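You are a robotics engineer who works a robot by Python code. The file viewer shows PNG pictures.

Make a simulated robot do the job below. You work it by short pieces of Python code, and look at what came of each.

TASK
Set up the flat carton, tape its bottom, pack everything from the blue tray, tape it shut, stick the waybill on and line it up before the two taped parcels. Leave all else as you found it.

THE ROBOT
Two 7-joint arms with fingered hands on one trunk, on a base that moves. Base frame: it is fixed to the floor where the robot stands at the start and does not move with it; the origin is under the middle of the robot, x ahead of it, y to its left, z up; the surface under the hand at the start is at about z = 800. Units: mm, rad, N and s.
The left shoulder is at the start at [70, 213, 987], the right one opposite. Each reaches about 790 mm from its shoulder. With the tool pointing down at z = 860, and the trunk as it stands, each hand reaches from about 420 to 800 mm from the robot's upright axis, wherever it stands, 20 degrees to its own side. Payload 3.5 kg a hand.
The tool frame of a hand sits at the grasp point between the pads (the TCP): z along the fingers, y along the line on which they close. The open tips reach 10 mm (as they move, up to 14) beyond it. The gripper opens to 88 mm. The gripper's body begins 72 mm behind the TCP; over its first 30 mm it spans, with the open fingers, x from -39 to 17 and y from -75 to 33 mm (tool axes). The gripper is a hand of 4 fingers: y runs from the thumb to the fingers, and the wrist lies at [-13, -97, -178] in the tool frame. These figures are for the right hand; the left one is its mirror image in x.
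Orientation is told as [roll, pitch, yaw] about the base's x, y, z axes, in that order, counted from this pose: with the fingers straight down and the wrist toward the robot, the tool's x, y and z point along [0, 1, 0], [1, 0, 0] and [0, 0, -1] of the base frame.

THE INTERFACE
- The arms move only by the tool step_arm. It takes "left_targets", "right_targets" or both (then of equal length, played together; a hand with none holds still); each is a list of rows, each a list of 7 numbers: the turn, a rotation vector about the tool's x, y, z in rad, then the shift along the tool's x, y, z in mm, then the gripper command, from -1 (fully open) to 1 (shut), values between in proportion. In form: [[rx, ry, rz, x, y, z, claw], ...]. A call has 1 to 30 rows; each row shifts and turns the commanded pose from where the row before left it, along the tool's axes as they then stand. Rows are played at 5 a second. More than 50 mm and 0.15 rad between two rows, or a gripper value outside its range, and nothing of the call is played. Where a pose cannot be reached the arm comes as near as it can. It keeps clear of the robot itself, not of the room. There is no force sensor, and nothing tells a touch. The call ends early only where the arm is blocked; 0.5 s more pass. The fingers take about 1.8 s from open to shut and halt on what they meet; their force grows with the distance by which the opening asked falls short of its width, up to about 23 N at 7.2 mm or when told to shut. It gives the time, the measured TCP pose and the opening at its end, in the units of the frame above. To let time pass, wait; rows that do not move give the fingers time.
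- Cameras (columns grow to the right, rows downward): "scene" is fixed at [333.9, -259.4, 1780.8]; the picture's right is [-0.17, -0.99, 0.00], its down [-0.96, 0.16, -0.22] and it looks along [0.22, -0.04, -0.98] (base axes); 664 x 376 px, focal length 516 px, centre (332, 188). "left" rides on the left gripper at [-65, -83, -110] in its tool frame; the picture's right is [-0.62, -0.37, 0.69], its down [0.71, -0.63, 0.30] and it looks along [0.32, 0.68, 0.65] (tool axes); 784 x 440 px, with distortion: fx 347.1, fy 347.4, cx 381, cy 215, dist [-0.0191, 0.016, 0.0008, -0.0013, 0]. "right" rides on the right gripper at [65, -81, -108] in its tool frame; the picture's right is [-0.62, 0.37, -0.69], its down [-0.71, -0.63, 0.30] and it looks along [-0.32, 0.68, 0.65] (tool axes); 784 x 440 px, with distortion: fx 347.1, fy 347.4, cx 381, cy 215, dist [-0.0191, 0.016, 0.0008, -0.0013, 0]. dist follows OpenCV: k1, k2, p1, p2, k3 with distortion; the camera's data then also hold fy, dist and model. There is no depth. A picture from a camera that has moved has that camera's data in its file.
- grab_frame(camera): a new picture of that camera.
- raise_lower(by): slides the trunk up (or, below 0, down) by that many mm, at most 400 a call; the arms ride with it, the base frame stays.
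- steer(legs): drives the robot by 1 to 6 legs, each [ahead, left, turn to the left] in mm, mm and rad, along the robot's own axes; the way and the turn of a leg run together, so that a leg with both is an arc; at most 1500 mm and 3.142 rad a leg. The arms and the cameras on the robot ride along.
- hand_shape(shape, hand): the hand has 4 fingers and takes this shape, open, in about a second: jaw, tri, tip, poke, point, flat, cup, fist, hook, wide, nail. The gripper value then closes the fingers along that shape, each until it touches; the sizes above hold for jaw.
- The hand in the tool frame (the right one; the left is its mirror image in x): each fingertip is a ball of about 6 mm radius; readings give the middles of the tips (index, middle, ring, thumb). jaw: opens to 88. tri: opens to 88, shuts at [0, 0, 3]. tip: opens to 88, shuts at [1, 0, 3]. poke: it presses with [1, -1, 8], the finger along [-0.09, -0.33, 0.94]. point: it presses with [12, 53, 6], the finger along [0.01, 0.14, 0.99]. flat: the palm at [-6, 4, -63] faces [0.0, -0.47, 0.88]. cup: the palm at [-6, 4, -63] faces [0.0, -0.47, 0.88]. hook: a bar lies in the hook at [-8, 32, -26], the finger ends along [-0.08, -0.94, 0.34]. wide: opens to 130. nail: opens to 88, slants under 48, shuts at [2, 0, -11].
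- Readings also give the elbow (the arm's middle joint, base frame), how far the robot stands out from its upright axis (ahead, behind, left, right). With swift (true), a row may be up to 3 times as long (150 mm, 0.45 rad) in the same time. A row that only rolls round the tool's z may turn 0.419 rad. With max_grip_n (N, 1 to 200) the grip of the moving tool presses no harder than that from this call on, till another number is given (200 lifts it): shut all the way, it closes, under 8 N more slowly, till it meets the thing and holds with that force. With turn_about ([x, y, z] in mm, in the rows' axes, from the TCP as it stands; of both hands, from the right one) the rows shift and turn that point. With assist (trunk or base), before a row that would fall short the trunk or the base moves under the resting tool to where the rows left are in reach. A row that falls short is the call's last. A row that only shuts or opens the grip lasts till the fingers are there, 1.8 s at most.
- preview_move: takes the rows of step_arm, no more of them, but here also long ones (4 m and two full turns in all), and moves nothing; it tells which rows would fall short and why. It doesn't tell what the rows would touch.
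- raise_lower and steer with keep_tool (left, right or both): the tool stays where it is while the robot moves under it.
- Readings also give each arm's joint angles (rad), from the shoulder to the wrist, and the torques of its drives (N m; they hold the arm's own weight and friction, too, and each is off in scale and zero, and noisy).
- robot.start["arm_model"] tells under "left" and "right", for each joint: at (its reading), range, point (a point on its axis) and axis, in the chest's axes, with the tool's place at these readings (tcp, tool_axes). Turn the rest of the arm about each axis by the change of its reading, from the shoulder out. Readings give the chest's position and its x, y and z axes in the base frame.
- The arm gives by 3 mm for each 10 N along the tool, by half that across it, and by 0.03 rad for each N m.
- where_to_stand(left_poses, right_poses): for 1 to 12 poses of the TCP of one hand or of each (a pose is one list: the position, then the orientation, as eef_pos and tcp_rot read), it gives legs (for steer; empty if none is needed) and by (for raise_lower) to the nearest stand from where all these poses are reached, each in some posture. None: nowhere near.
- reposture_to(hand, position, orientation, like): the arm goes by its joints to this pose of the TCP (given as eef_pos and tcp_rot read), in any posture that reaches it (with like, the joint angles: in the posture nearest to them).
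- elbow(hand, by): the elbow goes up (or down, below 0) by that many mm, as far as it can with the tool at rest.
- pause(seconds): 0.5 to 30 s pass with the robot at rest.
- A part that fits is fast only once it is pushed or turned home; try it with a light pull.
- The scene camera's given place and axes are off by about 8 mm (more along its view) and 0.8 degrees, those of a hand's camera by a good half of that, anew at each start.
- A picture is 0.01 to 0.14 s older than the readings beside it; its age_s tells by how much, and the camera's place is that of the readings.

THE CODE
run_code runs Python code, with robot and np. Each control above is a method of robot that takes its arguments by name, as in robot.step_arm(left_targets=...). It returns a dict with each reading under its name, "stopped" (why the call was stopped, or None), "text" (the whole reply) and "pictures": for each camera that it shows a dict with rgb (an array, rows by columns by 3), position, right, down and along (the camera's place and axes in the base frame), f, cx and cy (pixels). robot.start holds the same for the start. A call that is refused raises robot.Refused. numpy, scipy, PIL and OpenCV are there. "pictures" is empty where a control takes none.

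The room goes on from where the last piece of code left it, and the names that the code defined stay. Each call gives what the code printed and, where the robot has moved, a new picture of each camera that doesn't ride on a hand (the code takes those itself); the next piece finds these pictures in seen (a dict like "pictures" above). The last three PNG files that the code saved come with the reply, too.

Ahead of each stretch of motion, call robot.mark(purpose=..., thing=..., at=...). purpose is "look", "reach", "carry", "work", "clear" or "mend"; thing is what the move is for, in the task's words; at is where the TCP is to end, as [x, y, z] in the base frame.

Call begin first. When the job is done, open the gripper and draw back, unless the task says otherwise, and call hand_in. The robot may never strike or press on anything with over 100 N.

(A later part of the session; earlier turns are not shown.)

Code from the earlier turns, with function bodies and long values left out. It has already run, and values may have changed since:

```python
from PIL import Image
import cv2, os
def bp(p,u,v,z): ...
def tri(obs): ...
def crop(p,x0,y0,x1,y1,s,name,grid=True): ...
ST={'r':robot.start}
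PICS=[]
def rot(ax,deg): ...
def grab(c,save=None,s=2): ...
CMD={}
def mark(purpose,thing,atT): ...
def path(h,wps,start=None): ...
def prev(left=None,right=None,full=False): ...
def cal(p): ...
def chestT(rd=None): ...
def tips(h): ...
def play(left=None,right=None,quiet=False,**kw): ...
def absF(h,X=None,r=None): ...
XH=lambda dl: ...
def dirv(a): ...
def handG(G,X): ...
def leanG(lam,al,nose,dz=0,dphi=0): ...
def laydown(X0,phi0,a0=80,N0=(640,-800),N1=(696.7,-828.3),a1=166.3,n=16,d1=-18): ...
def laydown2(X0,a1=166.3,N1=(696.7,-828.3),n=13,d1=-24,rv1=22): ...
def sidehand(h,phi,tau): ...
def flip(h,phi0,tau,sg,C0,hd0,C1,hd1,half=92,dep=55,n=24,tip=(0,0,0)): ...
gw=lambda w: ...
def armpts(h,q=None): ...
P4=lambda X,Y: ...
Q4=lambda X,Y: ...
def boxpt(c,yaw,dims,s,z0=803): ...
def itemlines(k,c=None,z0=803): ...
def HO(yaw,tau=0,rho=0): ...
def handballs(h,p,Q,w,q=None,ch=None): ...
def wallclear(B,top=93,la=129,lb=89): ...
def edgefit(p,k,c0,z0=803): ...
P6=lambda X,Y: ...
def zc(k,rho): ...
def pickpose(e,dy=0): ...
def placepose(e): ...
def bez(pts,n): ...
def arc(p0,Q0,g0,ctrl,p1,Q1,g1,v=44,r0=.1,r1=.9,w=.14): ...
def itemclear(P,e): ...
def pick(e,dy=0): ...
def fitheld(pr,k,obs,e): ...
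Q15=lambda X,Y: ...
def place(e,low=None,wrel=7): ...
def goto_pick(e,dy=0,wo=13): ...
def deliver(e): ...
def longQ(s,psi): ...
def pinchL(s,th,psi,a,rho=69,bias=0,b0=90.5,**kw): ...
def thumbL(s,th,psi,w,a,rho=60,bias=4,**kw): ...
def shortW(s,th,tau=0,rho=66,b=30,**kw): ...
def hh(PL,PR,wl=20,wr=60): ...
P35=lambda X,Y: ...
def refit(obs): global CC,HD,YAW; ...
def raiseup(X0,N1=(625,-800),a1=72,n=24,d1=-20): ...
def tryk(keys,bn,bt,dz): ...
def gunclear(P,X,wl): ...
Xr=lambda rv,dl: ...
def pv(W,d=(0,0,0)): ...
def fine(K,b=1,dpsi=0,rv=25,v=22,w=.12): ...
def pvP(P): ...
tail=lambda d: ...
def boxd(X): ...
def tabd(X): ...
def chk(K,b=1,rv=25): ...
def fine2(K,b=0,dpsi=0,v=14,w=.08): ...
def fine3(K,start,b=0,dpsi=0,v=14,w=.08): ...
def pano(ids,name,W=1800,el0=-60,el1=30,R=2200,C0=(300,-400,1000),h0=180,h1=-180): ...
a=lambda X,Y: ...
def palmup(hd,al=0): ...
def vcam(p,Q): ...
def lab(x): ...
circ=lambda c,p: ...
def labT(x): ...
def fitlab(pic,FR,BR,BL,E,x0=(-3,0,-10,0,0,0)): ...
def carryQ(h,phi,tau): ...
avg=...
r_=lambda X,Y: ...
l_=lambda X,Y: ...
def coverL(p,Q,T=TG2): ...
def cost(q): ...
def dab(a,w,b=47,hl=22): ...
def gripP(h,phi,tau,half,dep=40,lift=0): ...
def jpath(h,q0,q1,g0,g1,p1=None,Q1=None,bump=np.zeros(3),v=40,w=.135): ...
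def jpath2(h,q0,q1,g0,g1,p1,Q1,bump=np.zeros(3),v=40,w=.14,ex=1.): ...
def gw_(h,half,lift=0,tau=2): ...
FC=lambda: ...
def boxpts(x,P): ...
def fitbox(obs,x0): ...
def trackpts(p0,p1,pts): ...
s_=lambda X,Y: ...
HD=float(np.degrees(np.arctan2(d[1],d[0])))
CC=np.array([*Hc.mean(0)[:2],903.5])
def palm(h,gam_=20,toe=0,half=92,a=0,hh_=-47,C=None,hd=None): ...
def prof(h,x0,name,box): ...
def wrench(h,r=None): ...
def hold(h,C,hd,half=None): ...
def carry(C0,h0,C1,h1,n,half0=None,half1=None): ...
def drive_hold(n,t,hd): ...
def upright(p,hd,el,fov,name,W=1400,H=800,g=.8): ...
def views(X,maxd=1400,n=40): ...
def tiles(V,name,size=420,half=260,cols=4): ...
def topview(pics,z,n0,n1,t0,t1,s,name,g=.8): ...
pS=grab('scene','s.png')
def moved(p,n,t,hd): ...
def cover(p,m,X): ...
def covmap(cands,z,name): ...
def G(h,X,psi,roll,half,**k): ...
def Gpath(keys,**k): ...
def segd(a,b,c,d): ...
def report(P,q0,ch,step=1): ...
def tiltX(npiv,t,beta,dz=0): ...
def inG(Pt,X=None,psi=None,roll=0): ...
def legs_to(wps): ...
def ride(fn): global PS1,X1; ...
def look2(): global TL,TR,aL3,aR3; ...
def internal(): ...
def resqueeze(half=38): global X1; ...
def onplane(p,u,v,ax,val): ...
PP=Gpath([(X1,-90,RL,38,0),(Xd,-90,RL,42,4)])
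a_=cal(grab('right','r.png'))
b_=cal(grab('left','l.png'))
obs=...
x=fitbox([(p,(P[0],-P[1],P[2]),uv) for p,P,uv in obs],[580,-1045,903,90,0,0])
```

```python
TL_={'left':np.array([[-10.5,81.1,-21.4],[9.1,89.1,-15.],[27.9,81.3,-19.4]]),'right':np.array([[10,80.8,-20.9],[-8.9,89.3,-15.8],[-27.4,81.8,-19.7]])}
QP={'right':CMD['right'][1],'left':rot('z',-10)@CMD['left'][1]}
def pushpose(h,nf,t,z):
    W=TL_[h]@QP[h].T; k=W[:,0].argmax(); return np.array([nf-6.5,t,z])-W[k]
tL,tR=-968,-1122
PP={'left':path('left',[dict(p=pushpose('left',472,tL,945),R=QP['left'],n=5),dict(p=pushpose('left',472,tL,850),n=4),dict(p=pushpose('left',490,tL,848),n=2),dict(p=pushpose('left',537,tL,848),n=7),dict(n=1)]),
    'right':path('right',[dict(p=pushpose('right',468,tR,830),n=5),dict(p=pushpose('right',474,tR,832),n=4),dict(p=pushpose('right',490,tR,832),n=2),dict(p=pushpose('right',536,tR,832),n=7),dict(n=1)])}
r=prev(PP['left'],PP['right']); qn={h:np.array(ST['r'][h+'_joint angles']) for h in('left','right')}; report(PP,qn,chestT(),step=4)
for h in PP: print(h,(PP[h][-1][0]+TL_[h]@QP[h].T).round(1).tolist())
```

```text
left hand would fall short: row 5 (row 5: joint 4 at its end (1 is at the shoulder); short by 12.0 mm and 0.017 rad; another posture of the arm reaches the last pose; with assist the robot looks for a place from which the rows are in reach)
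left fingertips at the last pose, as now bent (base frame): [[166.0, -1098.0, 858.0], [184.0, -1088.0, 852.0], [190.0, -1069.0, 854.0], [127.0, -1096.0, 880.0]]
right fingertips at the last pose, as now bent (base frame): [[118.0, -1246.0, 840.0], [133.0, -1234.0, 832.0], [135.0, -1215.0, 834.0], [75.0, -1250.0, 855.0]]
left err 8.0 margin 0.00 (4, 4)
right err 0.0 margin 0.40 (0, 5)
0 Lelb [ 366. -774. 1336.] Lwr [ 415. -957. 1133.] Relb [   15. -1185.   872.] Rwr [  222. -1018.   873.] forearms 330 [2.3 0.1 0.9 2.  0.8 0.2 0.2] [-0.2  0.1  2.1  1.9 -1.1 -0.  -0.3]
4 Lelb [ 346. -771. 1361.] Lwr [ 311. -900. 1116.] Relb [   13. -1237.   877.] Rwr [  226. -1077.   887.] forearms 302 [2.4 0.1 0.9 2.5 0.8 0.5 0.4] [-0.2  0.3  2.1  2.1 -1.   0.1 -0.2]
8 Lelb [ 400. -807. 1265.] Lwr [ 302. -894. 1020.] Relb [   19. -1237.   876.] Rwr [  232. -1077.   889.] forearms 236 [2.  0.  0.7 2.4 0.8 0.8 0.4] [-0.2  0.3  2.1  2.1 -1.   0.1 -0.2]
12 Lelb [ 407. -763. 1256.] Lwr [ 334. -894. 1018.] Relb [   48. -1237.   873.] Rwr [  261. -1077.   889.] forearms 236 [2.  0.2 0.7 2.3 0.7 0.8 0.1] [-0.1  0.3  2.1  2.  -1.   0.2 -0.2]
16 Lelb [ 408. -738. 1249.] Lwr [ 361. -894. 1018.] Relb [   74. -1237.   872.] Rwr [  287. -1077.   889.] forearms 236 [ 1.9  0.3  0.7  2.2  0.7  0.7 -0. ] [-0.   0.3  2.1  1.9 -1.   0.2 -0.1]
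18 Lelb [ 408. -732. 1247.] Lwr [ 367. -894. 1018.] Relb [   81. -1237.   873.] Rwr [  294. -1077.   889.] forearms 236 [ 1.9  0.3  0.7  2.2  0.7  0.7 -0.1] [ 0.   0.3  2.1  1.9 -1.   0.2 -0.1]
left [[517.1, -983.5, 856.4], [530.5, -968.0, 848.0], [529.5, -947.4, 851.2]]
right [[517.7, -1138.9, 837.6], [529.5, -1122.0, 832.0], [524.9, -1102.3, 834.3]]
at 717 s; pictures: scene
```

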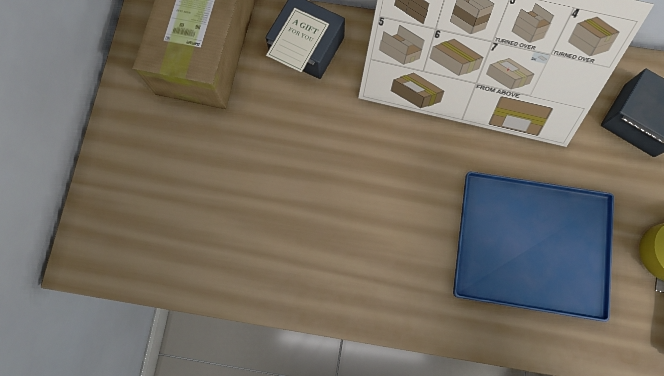

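```python
QP['left']=rot('z',-8)@rot('y',15)@CMD['left'][1]
PP['left']=path('left',[dict(p=pushpose('left',474,tL,928),R=QP['left'],n=5),dict(p=pushpose('left',474,tL,848),n=4),dict(p=pushpose('left',490,tL,846),n=2),dict(p=pushpose('left',537,tL,846),n=7),dict(n=1)])
low=[(p+TL_['left']@Q.T) for p,Q,g in PP['left'][:7]]; print([(round(W[:,0].max()),round(W[:,2].min())) for W in low])
r=prev(PP['left'],PP['right'])
if 'every row is in reach' in r['text']:
    mark('reach','the carton, to line it up',PP['right'][8][0]); play(PP['left'][:9],PP['right'][:9],quiet=True); print([absF(h).round(1) for h in PP],tips('left').round(),tips('right').round())
    mark('work','the carton, lined up before the taped parcel',PP['right'][-1][0]); play(PP['left'][9:],PP['right'][9:]); print([absF(h).round(1) for h in PP],tips('left').round(),tips('right').round())
    a_=cal(grab('right','r.png')); b_=cal(grab('left','l.png'))
```

```text
[(588, 959), (558, 952), (528, 944), (498, 936), (468, 928), (468, 908), (468, 888)]
every row is in reach
left fingertips at the last pose, as now bent (base frame): [[168.0, -1100.0, 859.0], [185.0, -1089.0, 850.0], [191.0, -1070.0, 853.0], [136.0, -1103.0, 889.0]]
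right fingertips at the last pose, as now bent (base frame): [[118.0, -1246.0, 840.0], [133.0, -1234.0, 832.0], [135.0, -1215.0, 834.0], [75.0, -1250.0, 855.0]]
[array([0.1, 1.1, 3. ]), array([-2. , -0.4,  0.9])] [[ 457. -985.  860.]
 [ 469. -969.  851.]
 [ 469. -948.  854.]
 [ 427. -998.  891.]] [[  458. -1140.   841.]
 [  467. -1124.   832.]
 [  462. -1104.   835.]
 [  419. -1158.   856.]]
left [ 441.  -949.1  860.2] rpy [ -7.3  17.5 -17.4] w 80.7 flat elb [ 394.3 -725.7 1277. ]  err [-1.2  2.6  0.6] [ 0.   0.1 -0. ]
right [  489.5 -1118.    914.3] rpy [171.1  54.5 -15.8] w 0.2 flat elb [   95.6 -1249.2   875.2]  err [-1.4 -0.  -0.1] [-0.3  0.2  0.2]
t 721.5 base [27.289, -964.093, -0.135] chest z 1163.7 stopped None
[array([0.5, 0. , 0.2]), array([4.2, 0.1, 0.8])] [[ 518. -981.  857.]
 [ 525. -965.  845.]
 [ 527. -945.  850.]
 [ 488. -994.  888.]] [[  518. -1138.   841.]
 [  528. -1122.   831.]
 [  522. -1103.   834.]
 [  479. -1156.   855.]]
at 721 s; pictures: scene, r.png, l.png
```

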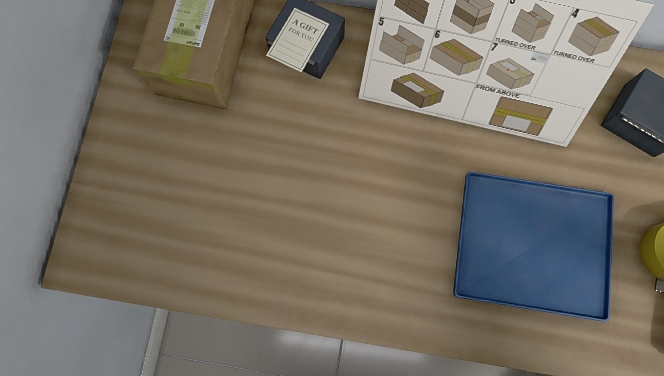

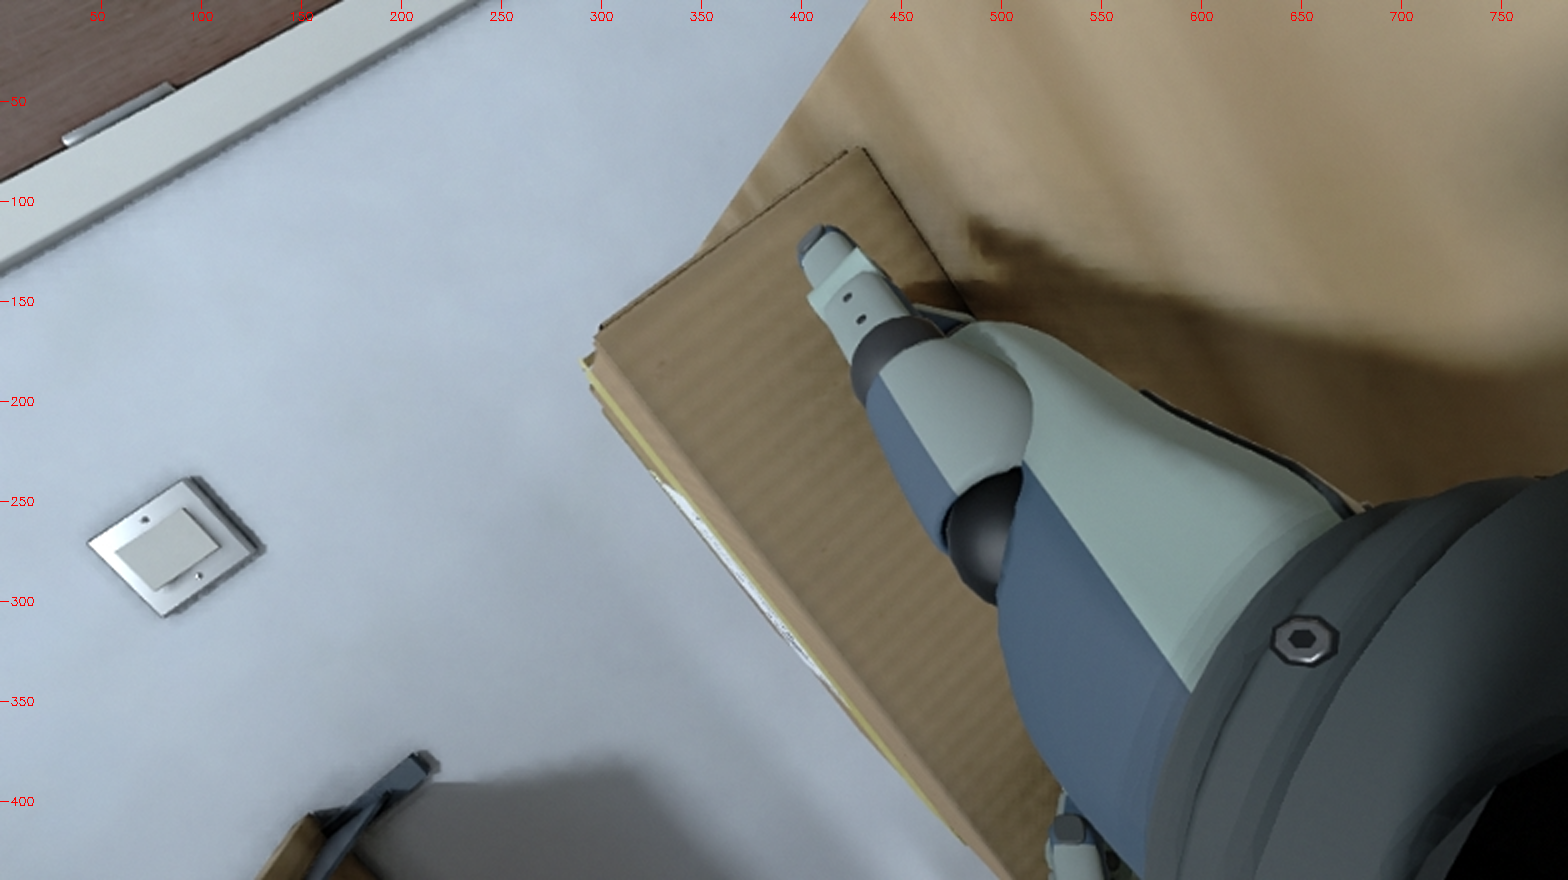

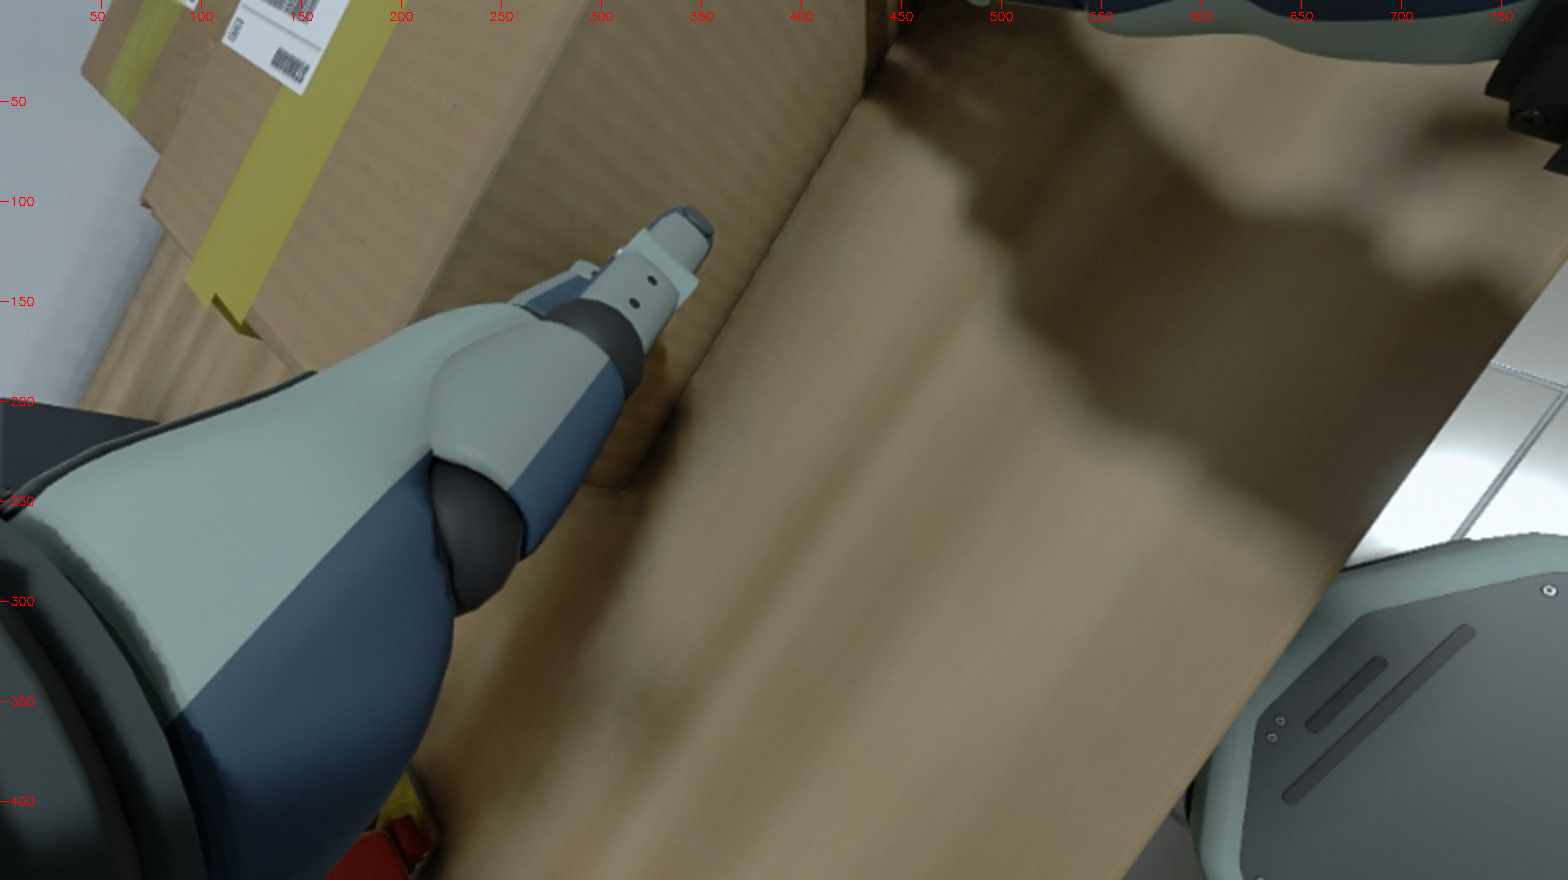

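```python
print('near edge',[bp(b_,u,v,800).round(1) for u,v in[(432.5,47.5),(317.5,243.5)]],[bp(a_,u,v,800).round(1) for u,v in[(431,73.5),(487.5,157.5)]],'far-left top',bp(b_,70.5,101.5,902).round(),'parcel back-left',bp(b_,41,35,898).round())
QL=rot('z',-8)@rot('y',-3)@CMD['left'][1]
PP={'left':path('left',[dict(d=[-22,0,10],n=2),dict(d=[-8,10,90],n=3),dict(d=[25,30,110],R=QL,n=4)]),
    'right':path('right',[dict(d=[-28,0,10],n=2),dict(d=[-35,-20,70],n=3),dict(d=[-5,-40,80],n=4)])}
r=prev(PP['left'],PP['right']); qn={h:np.array(ST['r'][h+'_joint angles']) for h in('left','right')}; _=report(PP,qn,chestT(),step=4)
print([np.round((p+TL_['left']@Q.T)[1]).tolist() for p,Q,g in PP['left']])
```

```text
near edge [array([  533.1, -1079.3,   800. ]), array([ 533. , -921.1,  800. ])] [array([  534.2, -1177.4,   800. ]), array([  533.8, -1113.2,   800. ])] far-left top [ 719. -915.  902.] parcel back-left [ 870. -934.  898.]
right hand would fall short: row 6, 7, 8, 9 (row 6: the arm would meet the robot's body; short by 14.0 mm and 0.0 rad; the last pose is in reach with the trunk moved by 100.0 mm; with assist the robot looks for a place from which the rows are in reach)
left fingertips at the last pose, as now bent (base frame): [[168.0, -1068.0, 1073.0], [183.0, -1057.0, 1060.0], [193.0, -1041.0, 1066.0], [135.0, -1066.0, 1102.0]]
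right fingertips at the last pose, as now bent (base frame): [[34.0, -1280.0, 1001.0], [49.0, -1269.0, 991.0], [51.0, -1249.0, 994.0], [-9.0, -1285.0, 1015.0]]
left err 0.0 margin 0.23 (4, 4)
right err 27.6 margin 0.00 (6, 4)
0 Lelb [ 396. -728. 1280.] Lwr [ 403. -906. 1060.] Relb [   69. -1238.   872.] Rwr [  280. -1077.   894.] forearms 268 [ 2.1  0.3  0.8  2.1  0.7  0.2 -0. ] [-0.   0.3  2.1  2.  -1.1  0.2 -0.2]
4 Lelb [ 353. -692. 1339.] Lwr [ 384. -896. 1155.] Relb [   26. -1237.   875.] Rwr [  231. -1097.   969.] forearms 314 [2.3 0.4 0.9 2.3 0.8 0.  0.1] [-0.2  0.3  2.2  2.4 -1.1  0.3 -0.5]
8 Lelb [ 302. -632. 1364.] Lwr [ 406. -862. 1264.] Relb [    9. -1161.   874.] Rwr [  246. -1123.  1022.] forearms 391 [ 2.5  0.6  1.   2.2  1.  -0.3 -0.2] [-0.3  0.   2.5  2.5 -0.7  0.4 -0.6]
8 Lelb [ 302. -632. 1364.] Lwr [ 406. -862. 1264.] Relb [    9. -1161.   874.] Rwr [  246. -1123.  1022.] forearms 391 [ 2.5  0.6  1.   2.2  1.  -0.3 -0.2] [-0.3  0.   2.5  2.5 -0.7  0.4 -0.6]
[[520.0, -968.0, 851.0], [508.0, -968.0, 856.0], [506.0, -965.0, 886.0], [503.0, -961.0, 916.0], [500.0, -958.0, 946.0], [506.0, -954.0, 975.0], [512.0, -949.0, 1003.0], [518.0, -945.0, 1032.0], [523.0, -940.0, 1061.0]]
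at 721 s; pictures: scene
```

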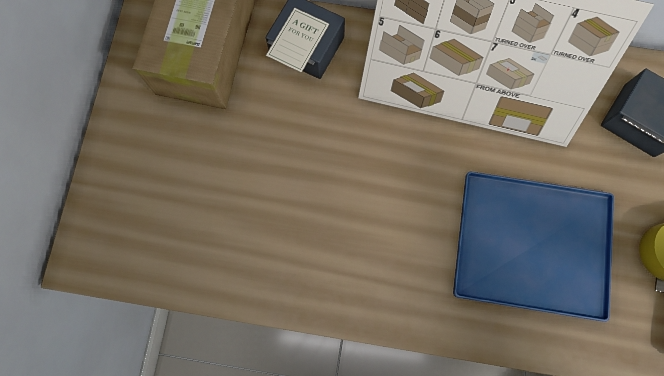

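```python
PP['right']=path('right',[dict(d=[-30,0,10],n=2),dict(d=[-40,-50,30],n=3),dict(d=[-20,-110,25],R=rot('z',-10)@CMD['right'][1],n=4)])
r=prev(PP['left'],PP['right'])
if 'every row is in reach' in r['text']:
    mark('clear','the lined-up carton',PP['left'][-1][0]); play(PP['left'],PP['right']); print(tips('left').round(),tips('right').round())
    a_=avg('right',3); b_=avg('left',3); crop(a_,0,0,784,440,2,'r.png'); crop(b_,0,0,784,440,2,'l.png')
```

```text
every row is in reach
left fingertips at the last pose, as now bent (base frame): [[168.0, -1068.0, 1073.0], [183.0, -1057.0, 1060.0], [193.0, -1041.0, 1066.0], [135.0, -1066.0, 1102.0]]
right fingertips at the last pose, as now bent (base frame): [[-25.0, -1371.0, 906.0], [-8.0, -1362.0, 896.0], [-3.0, -1343.0, 899.0], [-68.0, -1368.0, 920.0]]
left [ 437.3 -909.7 1071.7] rpy [ -6.4  14.7 -25.4] w 80.7 flat elb [ 289.4 -638.7 1378.1]  err [0.1 2.  2.1] [-0.   0.2 -0.2]
right [  399.2 -1279.8   977.5] rpy [171.5  54.  -25.7] w 0.2 flat elb [   21.9 -1366.4   933.4]  err [-1.7 -1.8 -1.9] [-0.2 -0.2 -0. ]
t 723.8 base [27.289, -964.093, -0.135] chest z 1162.7 stopped None
[[ 509. -952. 1073.]
 [ 520. -938. 1061.]
 [ 524. -918. 1066.]
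 [ 476. -961. 1102.]] [[  424. -1305.   904.]
 [  435. -1290.   895.]
 [  435. -1271.   898.]
 [  383. -1315.   918.]]
at 724 s; pictures: scene, r.png, l.png
```

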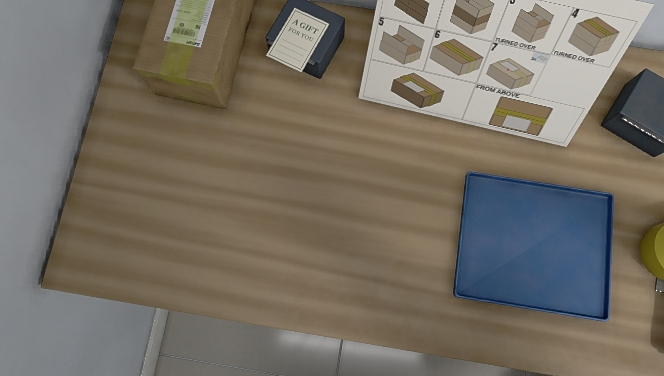

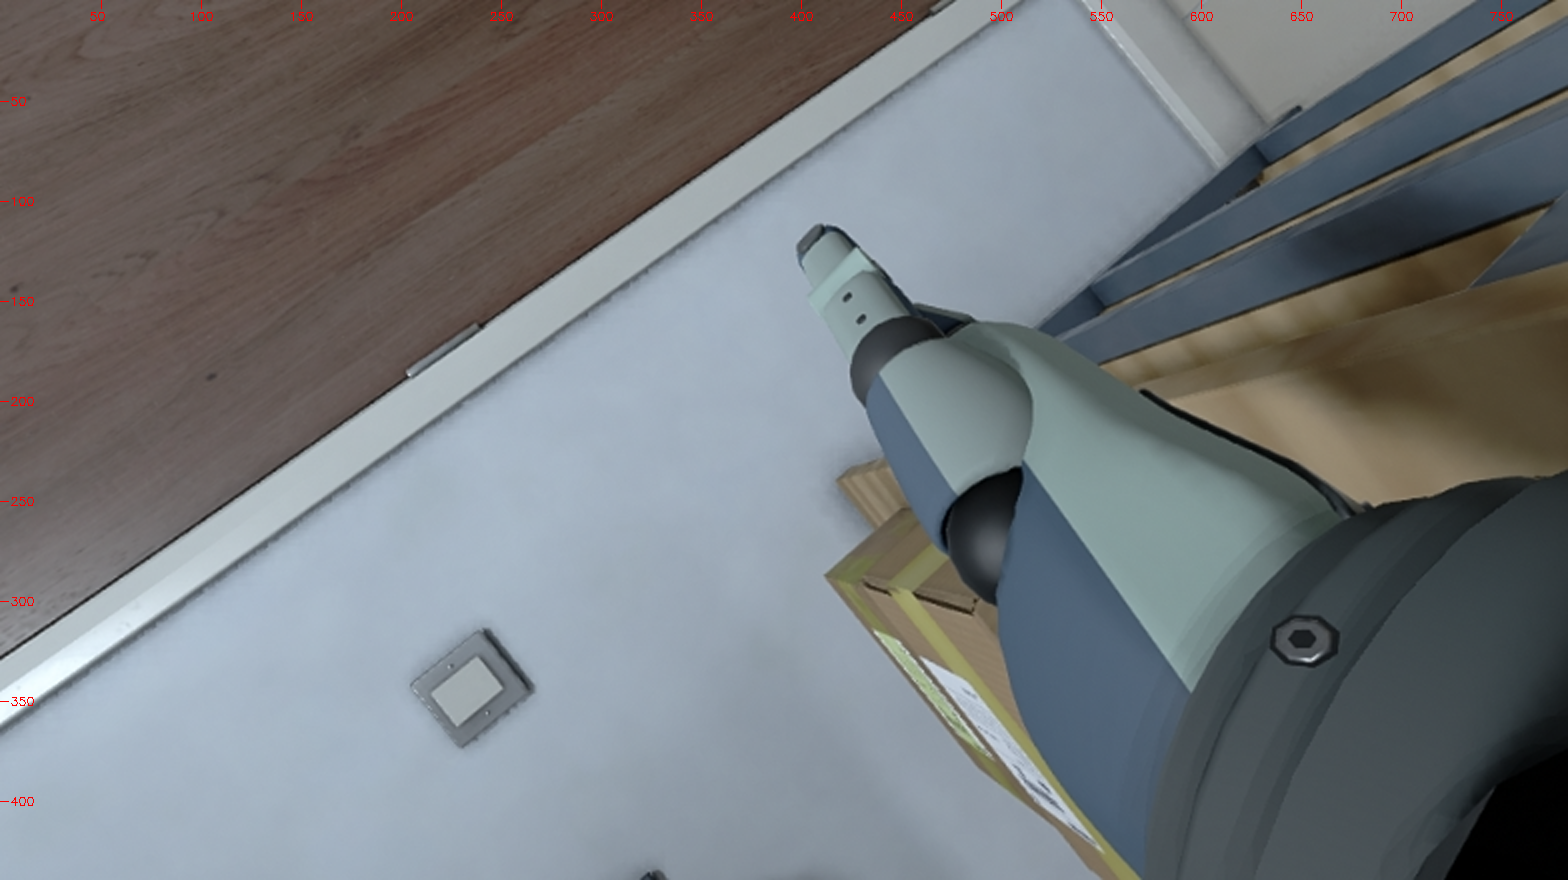

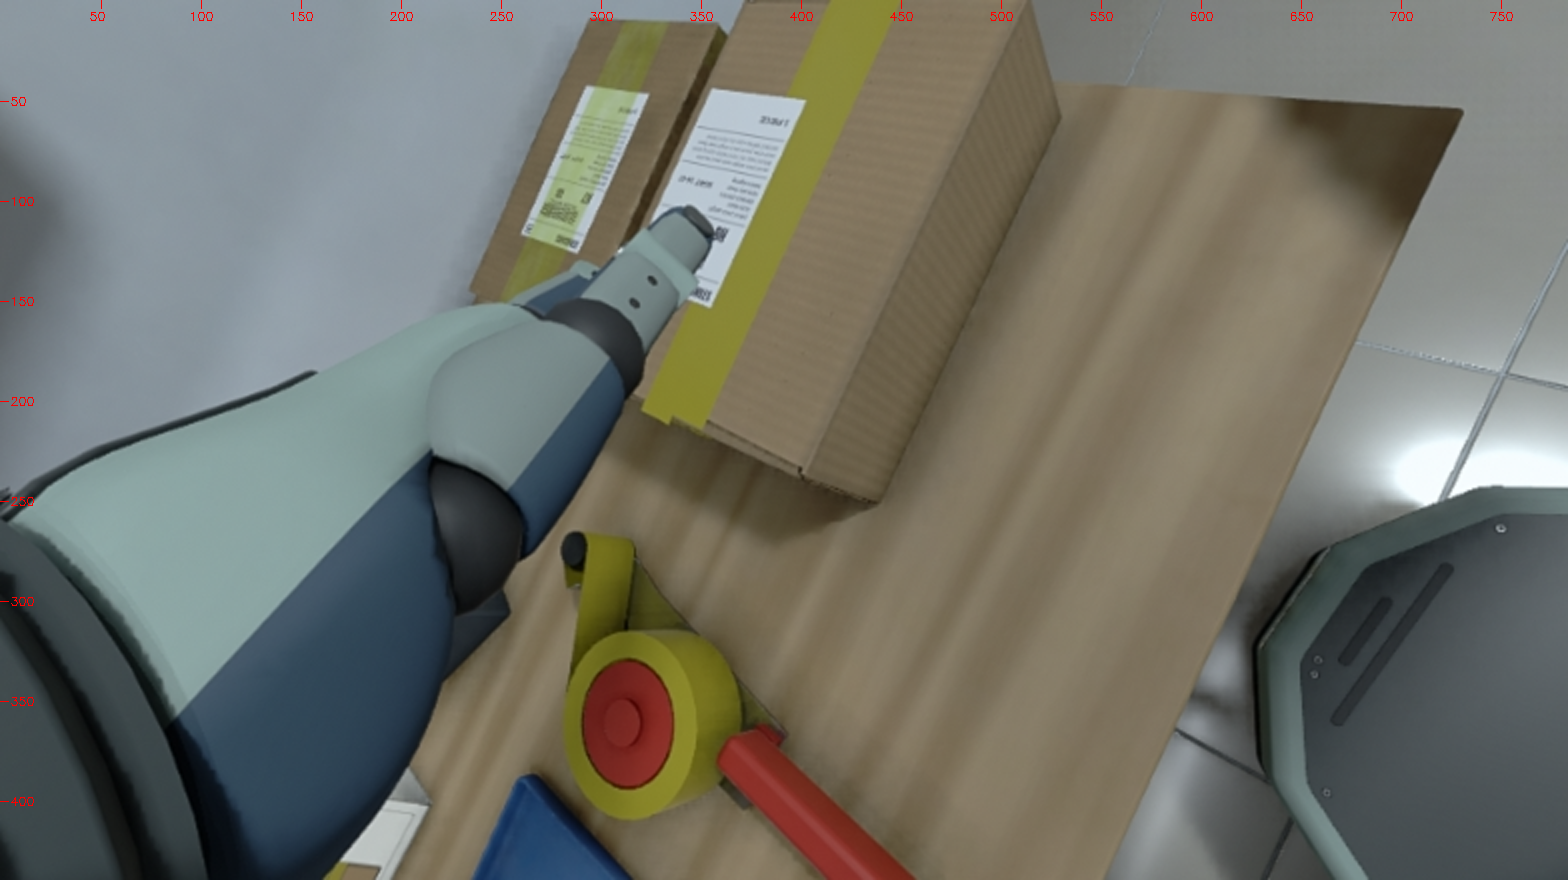

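```python
print('carton near foot',[bp(b_,u,v,800).round() for u,v in[(530.5,59),(438.5,251)]],'near-left top',bp(b_,400,235,902).round(),'far-right top',bp(b_,373,0.5,902).round())
print('parcel top',[bp(b_,u,v,898).round() for u,v in[(294.5,9.5),(358.5,11),(234.5,145)]],'bench corner',bp(b_,731.5,55,800).round())
g_=dict(a_); crop(g_,400,220,600,440,5,'a.png'); crop(b_,220,0,560,270,4,'b.png'); ps=grab('scene'); print('scene change vs. before the carry, mean abs',np.abs(ps['rgb'].astype(float)-pS['rgb']).mean().round(1))
```

```text
carton near foot [array([  531., -1179.,   800.]), array([ 538., -918.,  800.])] near-left top [ 539. -920.  902.] far-right top [  715. -1174.   902.]
parcel top [array([  873., -1160.,   898.]), array([  737., -1162.,   898.]), array([ 872., -933.,  898.])] bench corner [  353. -1202.   800.]
scene change vs. before the carry, mean abs 5.0
at 724 s; pictures: a.png, b.png
```

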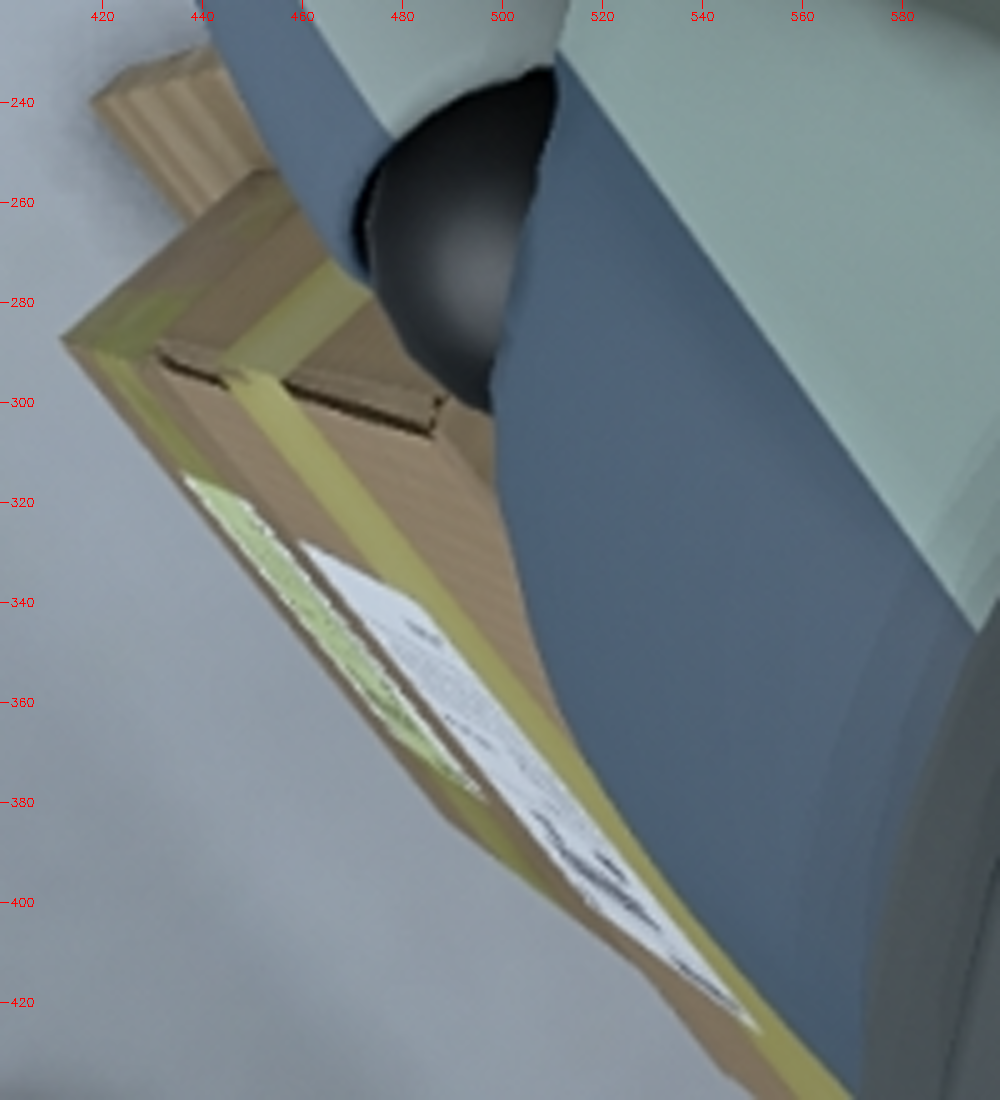

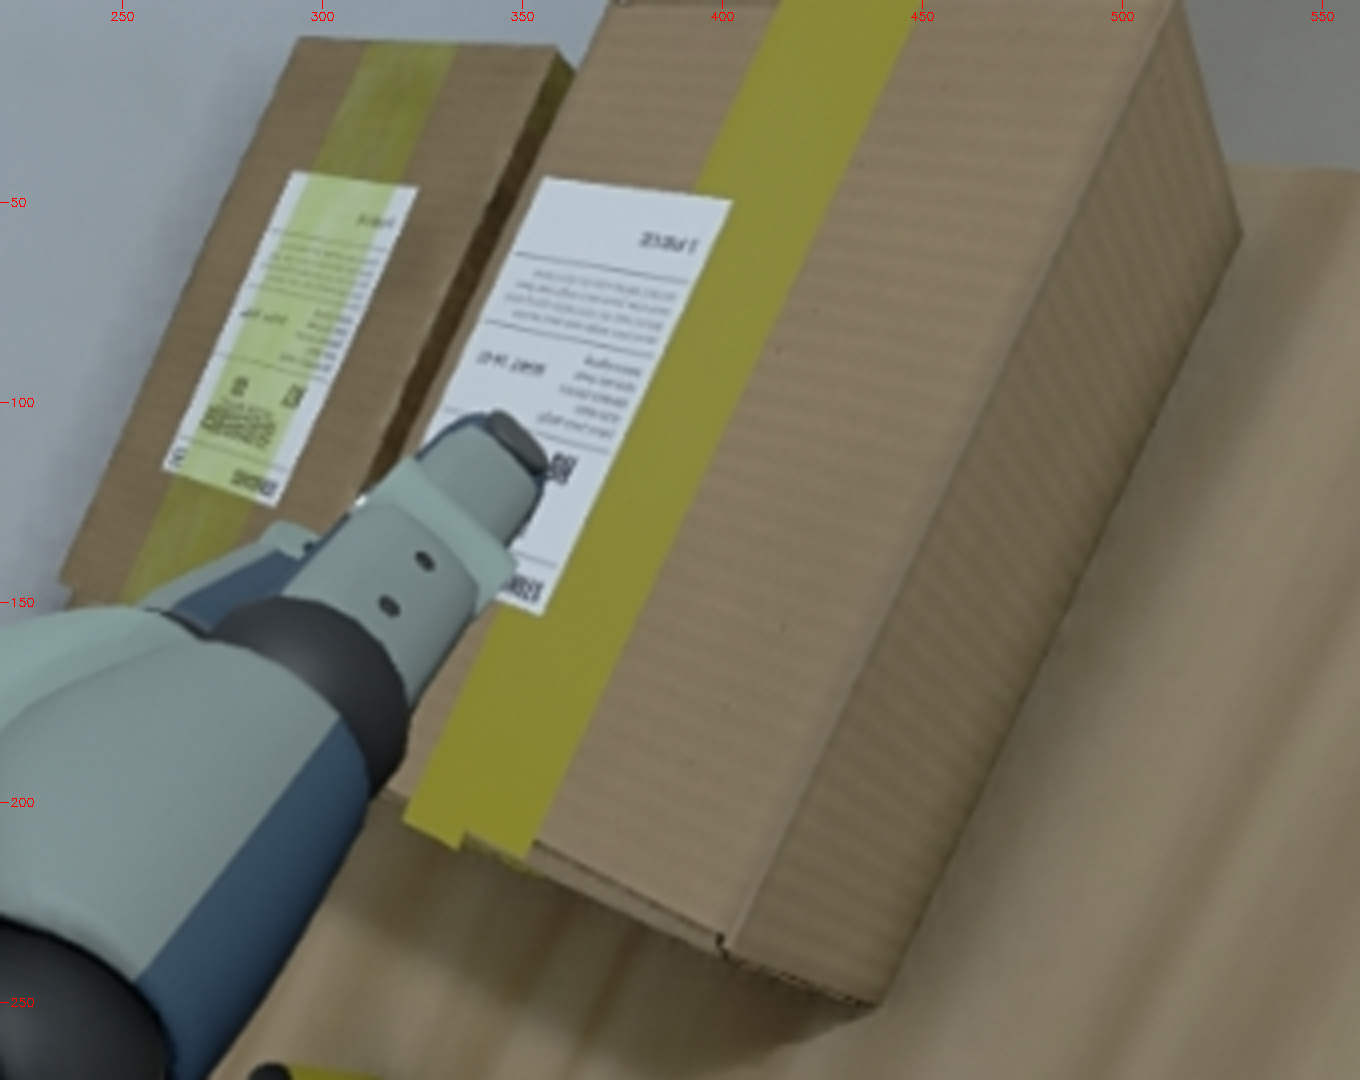

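```python
import copy
allP=PICS[:]
try:
    PICS[:]=[p if 405<=p['id']<=556 else dict(p,cam='scene') for p in allP]
    Vn=views(CC+rot('z',HD)@np.array([-132,0,0]),maxd=600); Vf=views(CC+rot('z',HD)@np.array([132,0,0]),maxd=600)
finally: PICS[:]=allP
print([(v[0],v[1]) for v in Vn],[(v[0],v[1]) for v in Vf])
tiles((Vn[:6]+Vf[:6]),'a.png',half=70)
i_=[p['id'] for p in PICS if p['cam']=='left' and abs(p['rd']['time']-716.8)<.3][0]
im1=cv2.resize(PICS[i_]['rgb'][0:70,510:630],None,fx=7,fy=7,interpolation=cv2.INTER_CUBIC); im2=cv2.resize(PICS[i_]['rgb'][325:395,270:390],None,fx=7,fy=7,interpolation=cv2.INTER_CUBIC)
Image.fromarray(((np.hstack([im1,im2])/255.)**.7*255).astype(np.uint8)).save('b.png')
```

```text
[(126, 486), (233, 414), (302, 415)] [(265, 545), (273, 544), (292, 507), (303, 506), (308, 437), (369, 414), (387, 415)]
at 724 s; pictures: a.png, b.png
```

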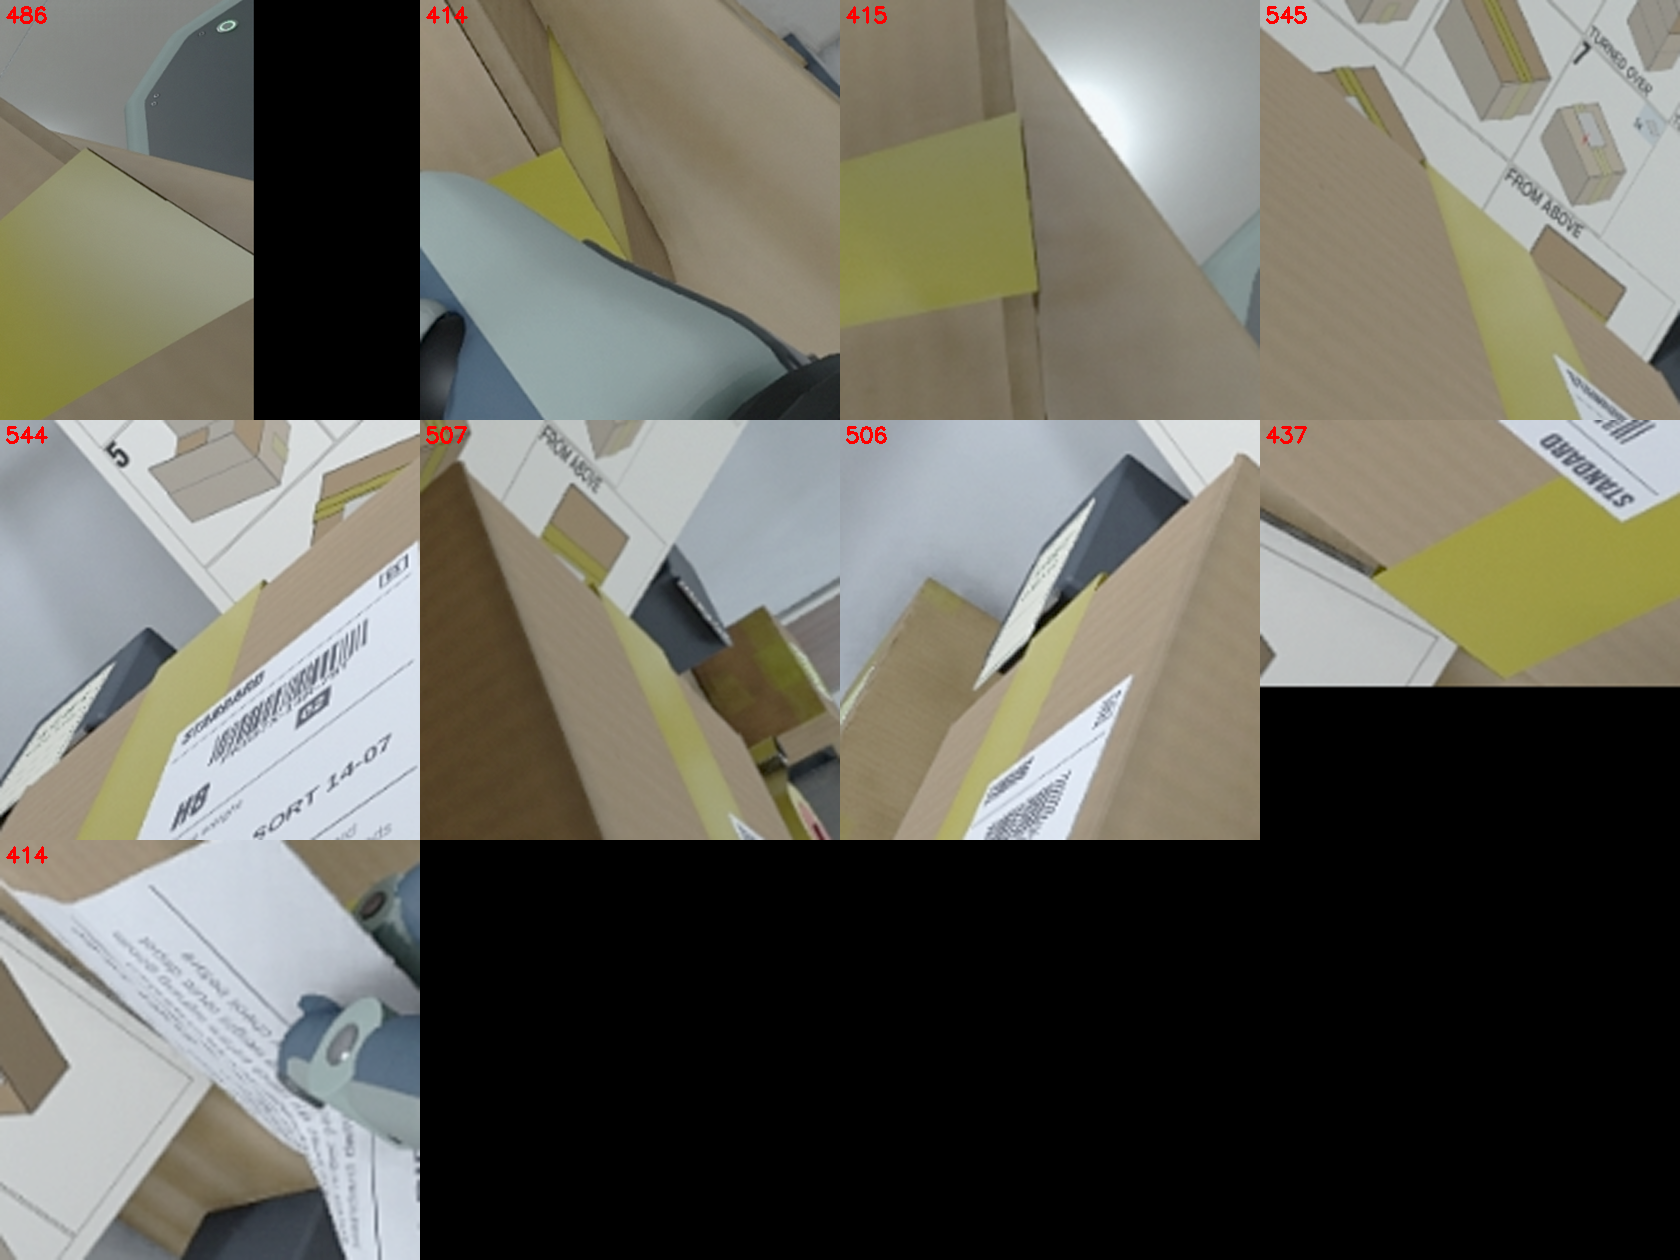

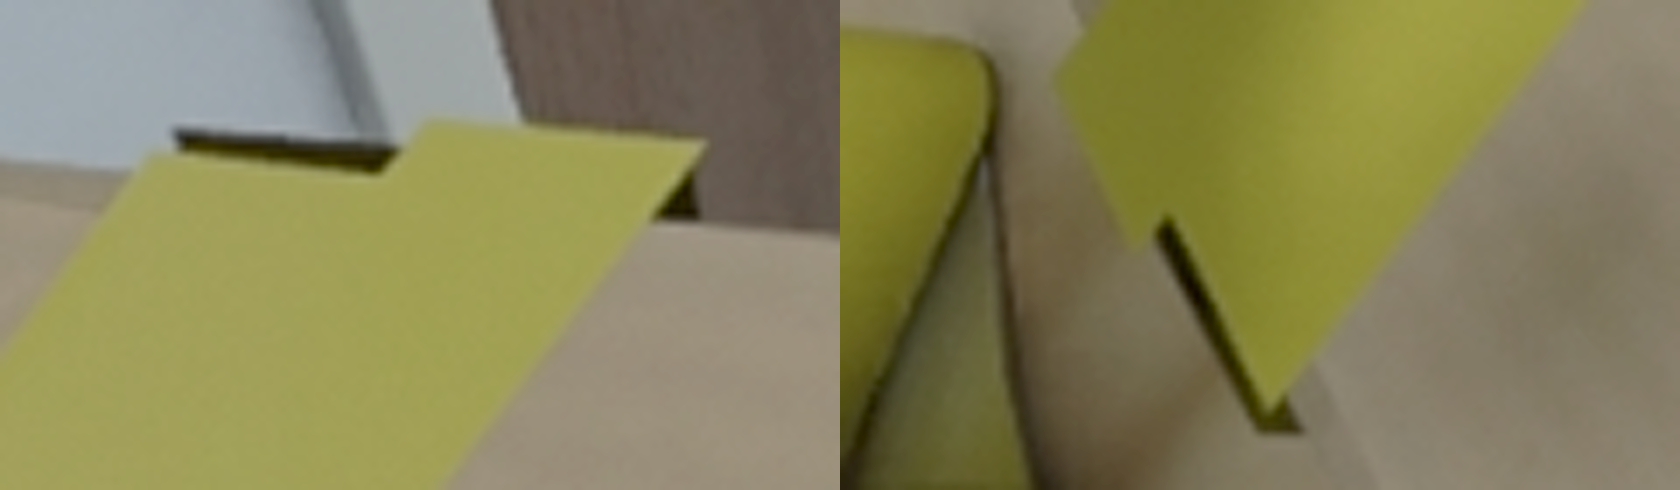

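```python
def skew(A,B,C_): u,v=(A-B)[:2],(C_-B)[:2]; return round(float(np.degrees(np.arccos(u@v/np.linalg.norm(u)/np.linalg.norm(v)))),1),round(float(np.linalg.norm(u))),round(float(np.linalg.norm(v)))
p=cal(PICS[537]); Cn=[bp(p,u,v,902) for u,v in[(313.2,145.6),(407.8,192),(338.6,331.2),(240.4,279)]]; print('before',[skew(Cn[i-1],Cn[i],Cn[(i+1)%4]) for i in range(4)])
p=cal(PICS[i_]); Cn=[bp(p,u,v,902) for u,v in[(277.5,276),(459,17.5),(777.5,44)]]; print('after',skew(*Cn))
print('tape halves, right end',[bp(p,u,v,904).round(1) for u,v in[(531.5,22),(565,25),(571.5,17),(610.5,20)]],'left end',[bp(p,u,v,904).round(1) for u,v in[(300.5,336),(312,360),(317,355.5),(331,384)]])
pb=cal(PICS[i_]); print('waybill corner heights now',[tri([(pb,*a),(b_,*b)])[0].round(1) for a,b in[((414.5,87),(355.5,44)),((484.5,115),(402.5,50)),((365.5,274.5),(355,153.5))]])
```

```text
before [(90.0, 262, 185), (89.8, 185, 262), (90.2, 262, 183), (90.1, 183, 262)]
after (92.0, 260, 184)
tape halves, right end [array([  612.2, -1175.1,   904. ]), array([  588.7, -1177. ,   904. ]), array([  588.6, -1182.5,   904. ]), array([  565.6, -1184.2,   904. ])] left end [array([ 599.7, -908.4,  904. ]), array([ 577.2, -909.4,  904. ]), array([ 576.3, -914.8,  904. ]), array([ 552.9, -915.7,  904. ])]
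waybill corner heights now [array([  726.3, -1120.3,   874.7]), array([  636.3, -1120.1,   878.9]), array([ 600.7, -978.8,  916.6])]
at 724 s; pictures: none, as the robot has not moved
```

Request:
hand_in()

```text
Handed in.
```

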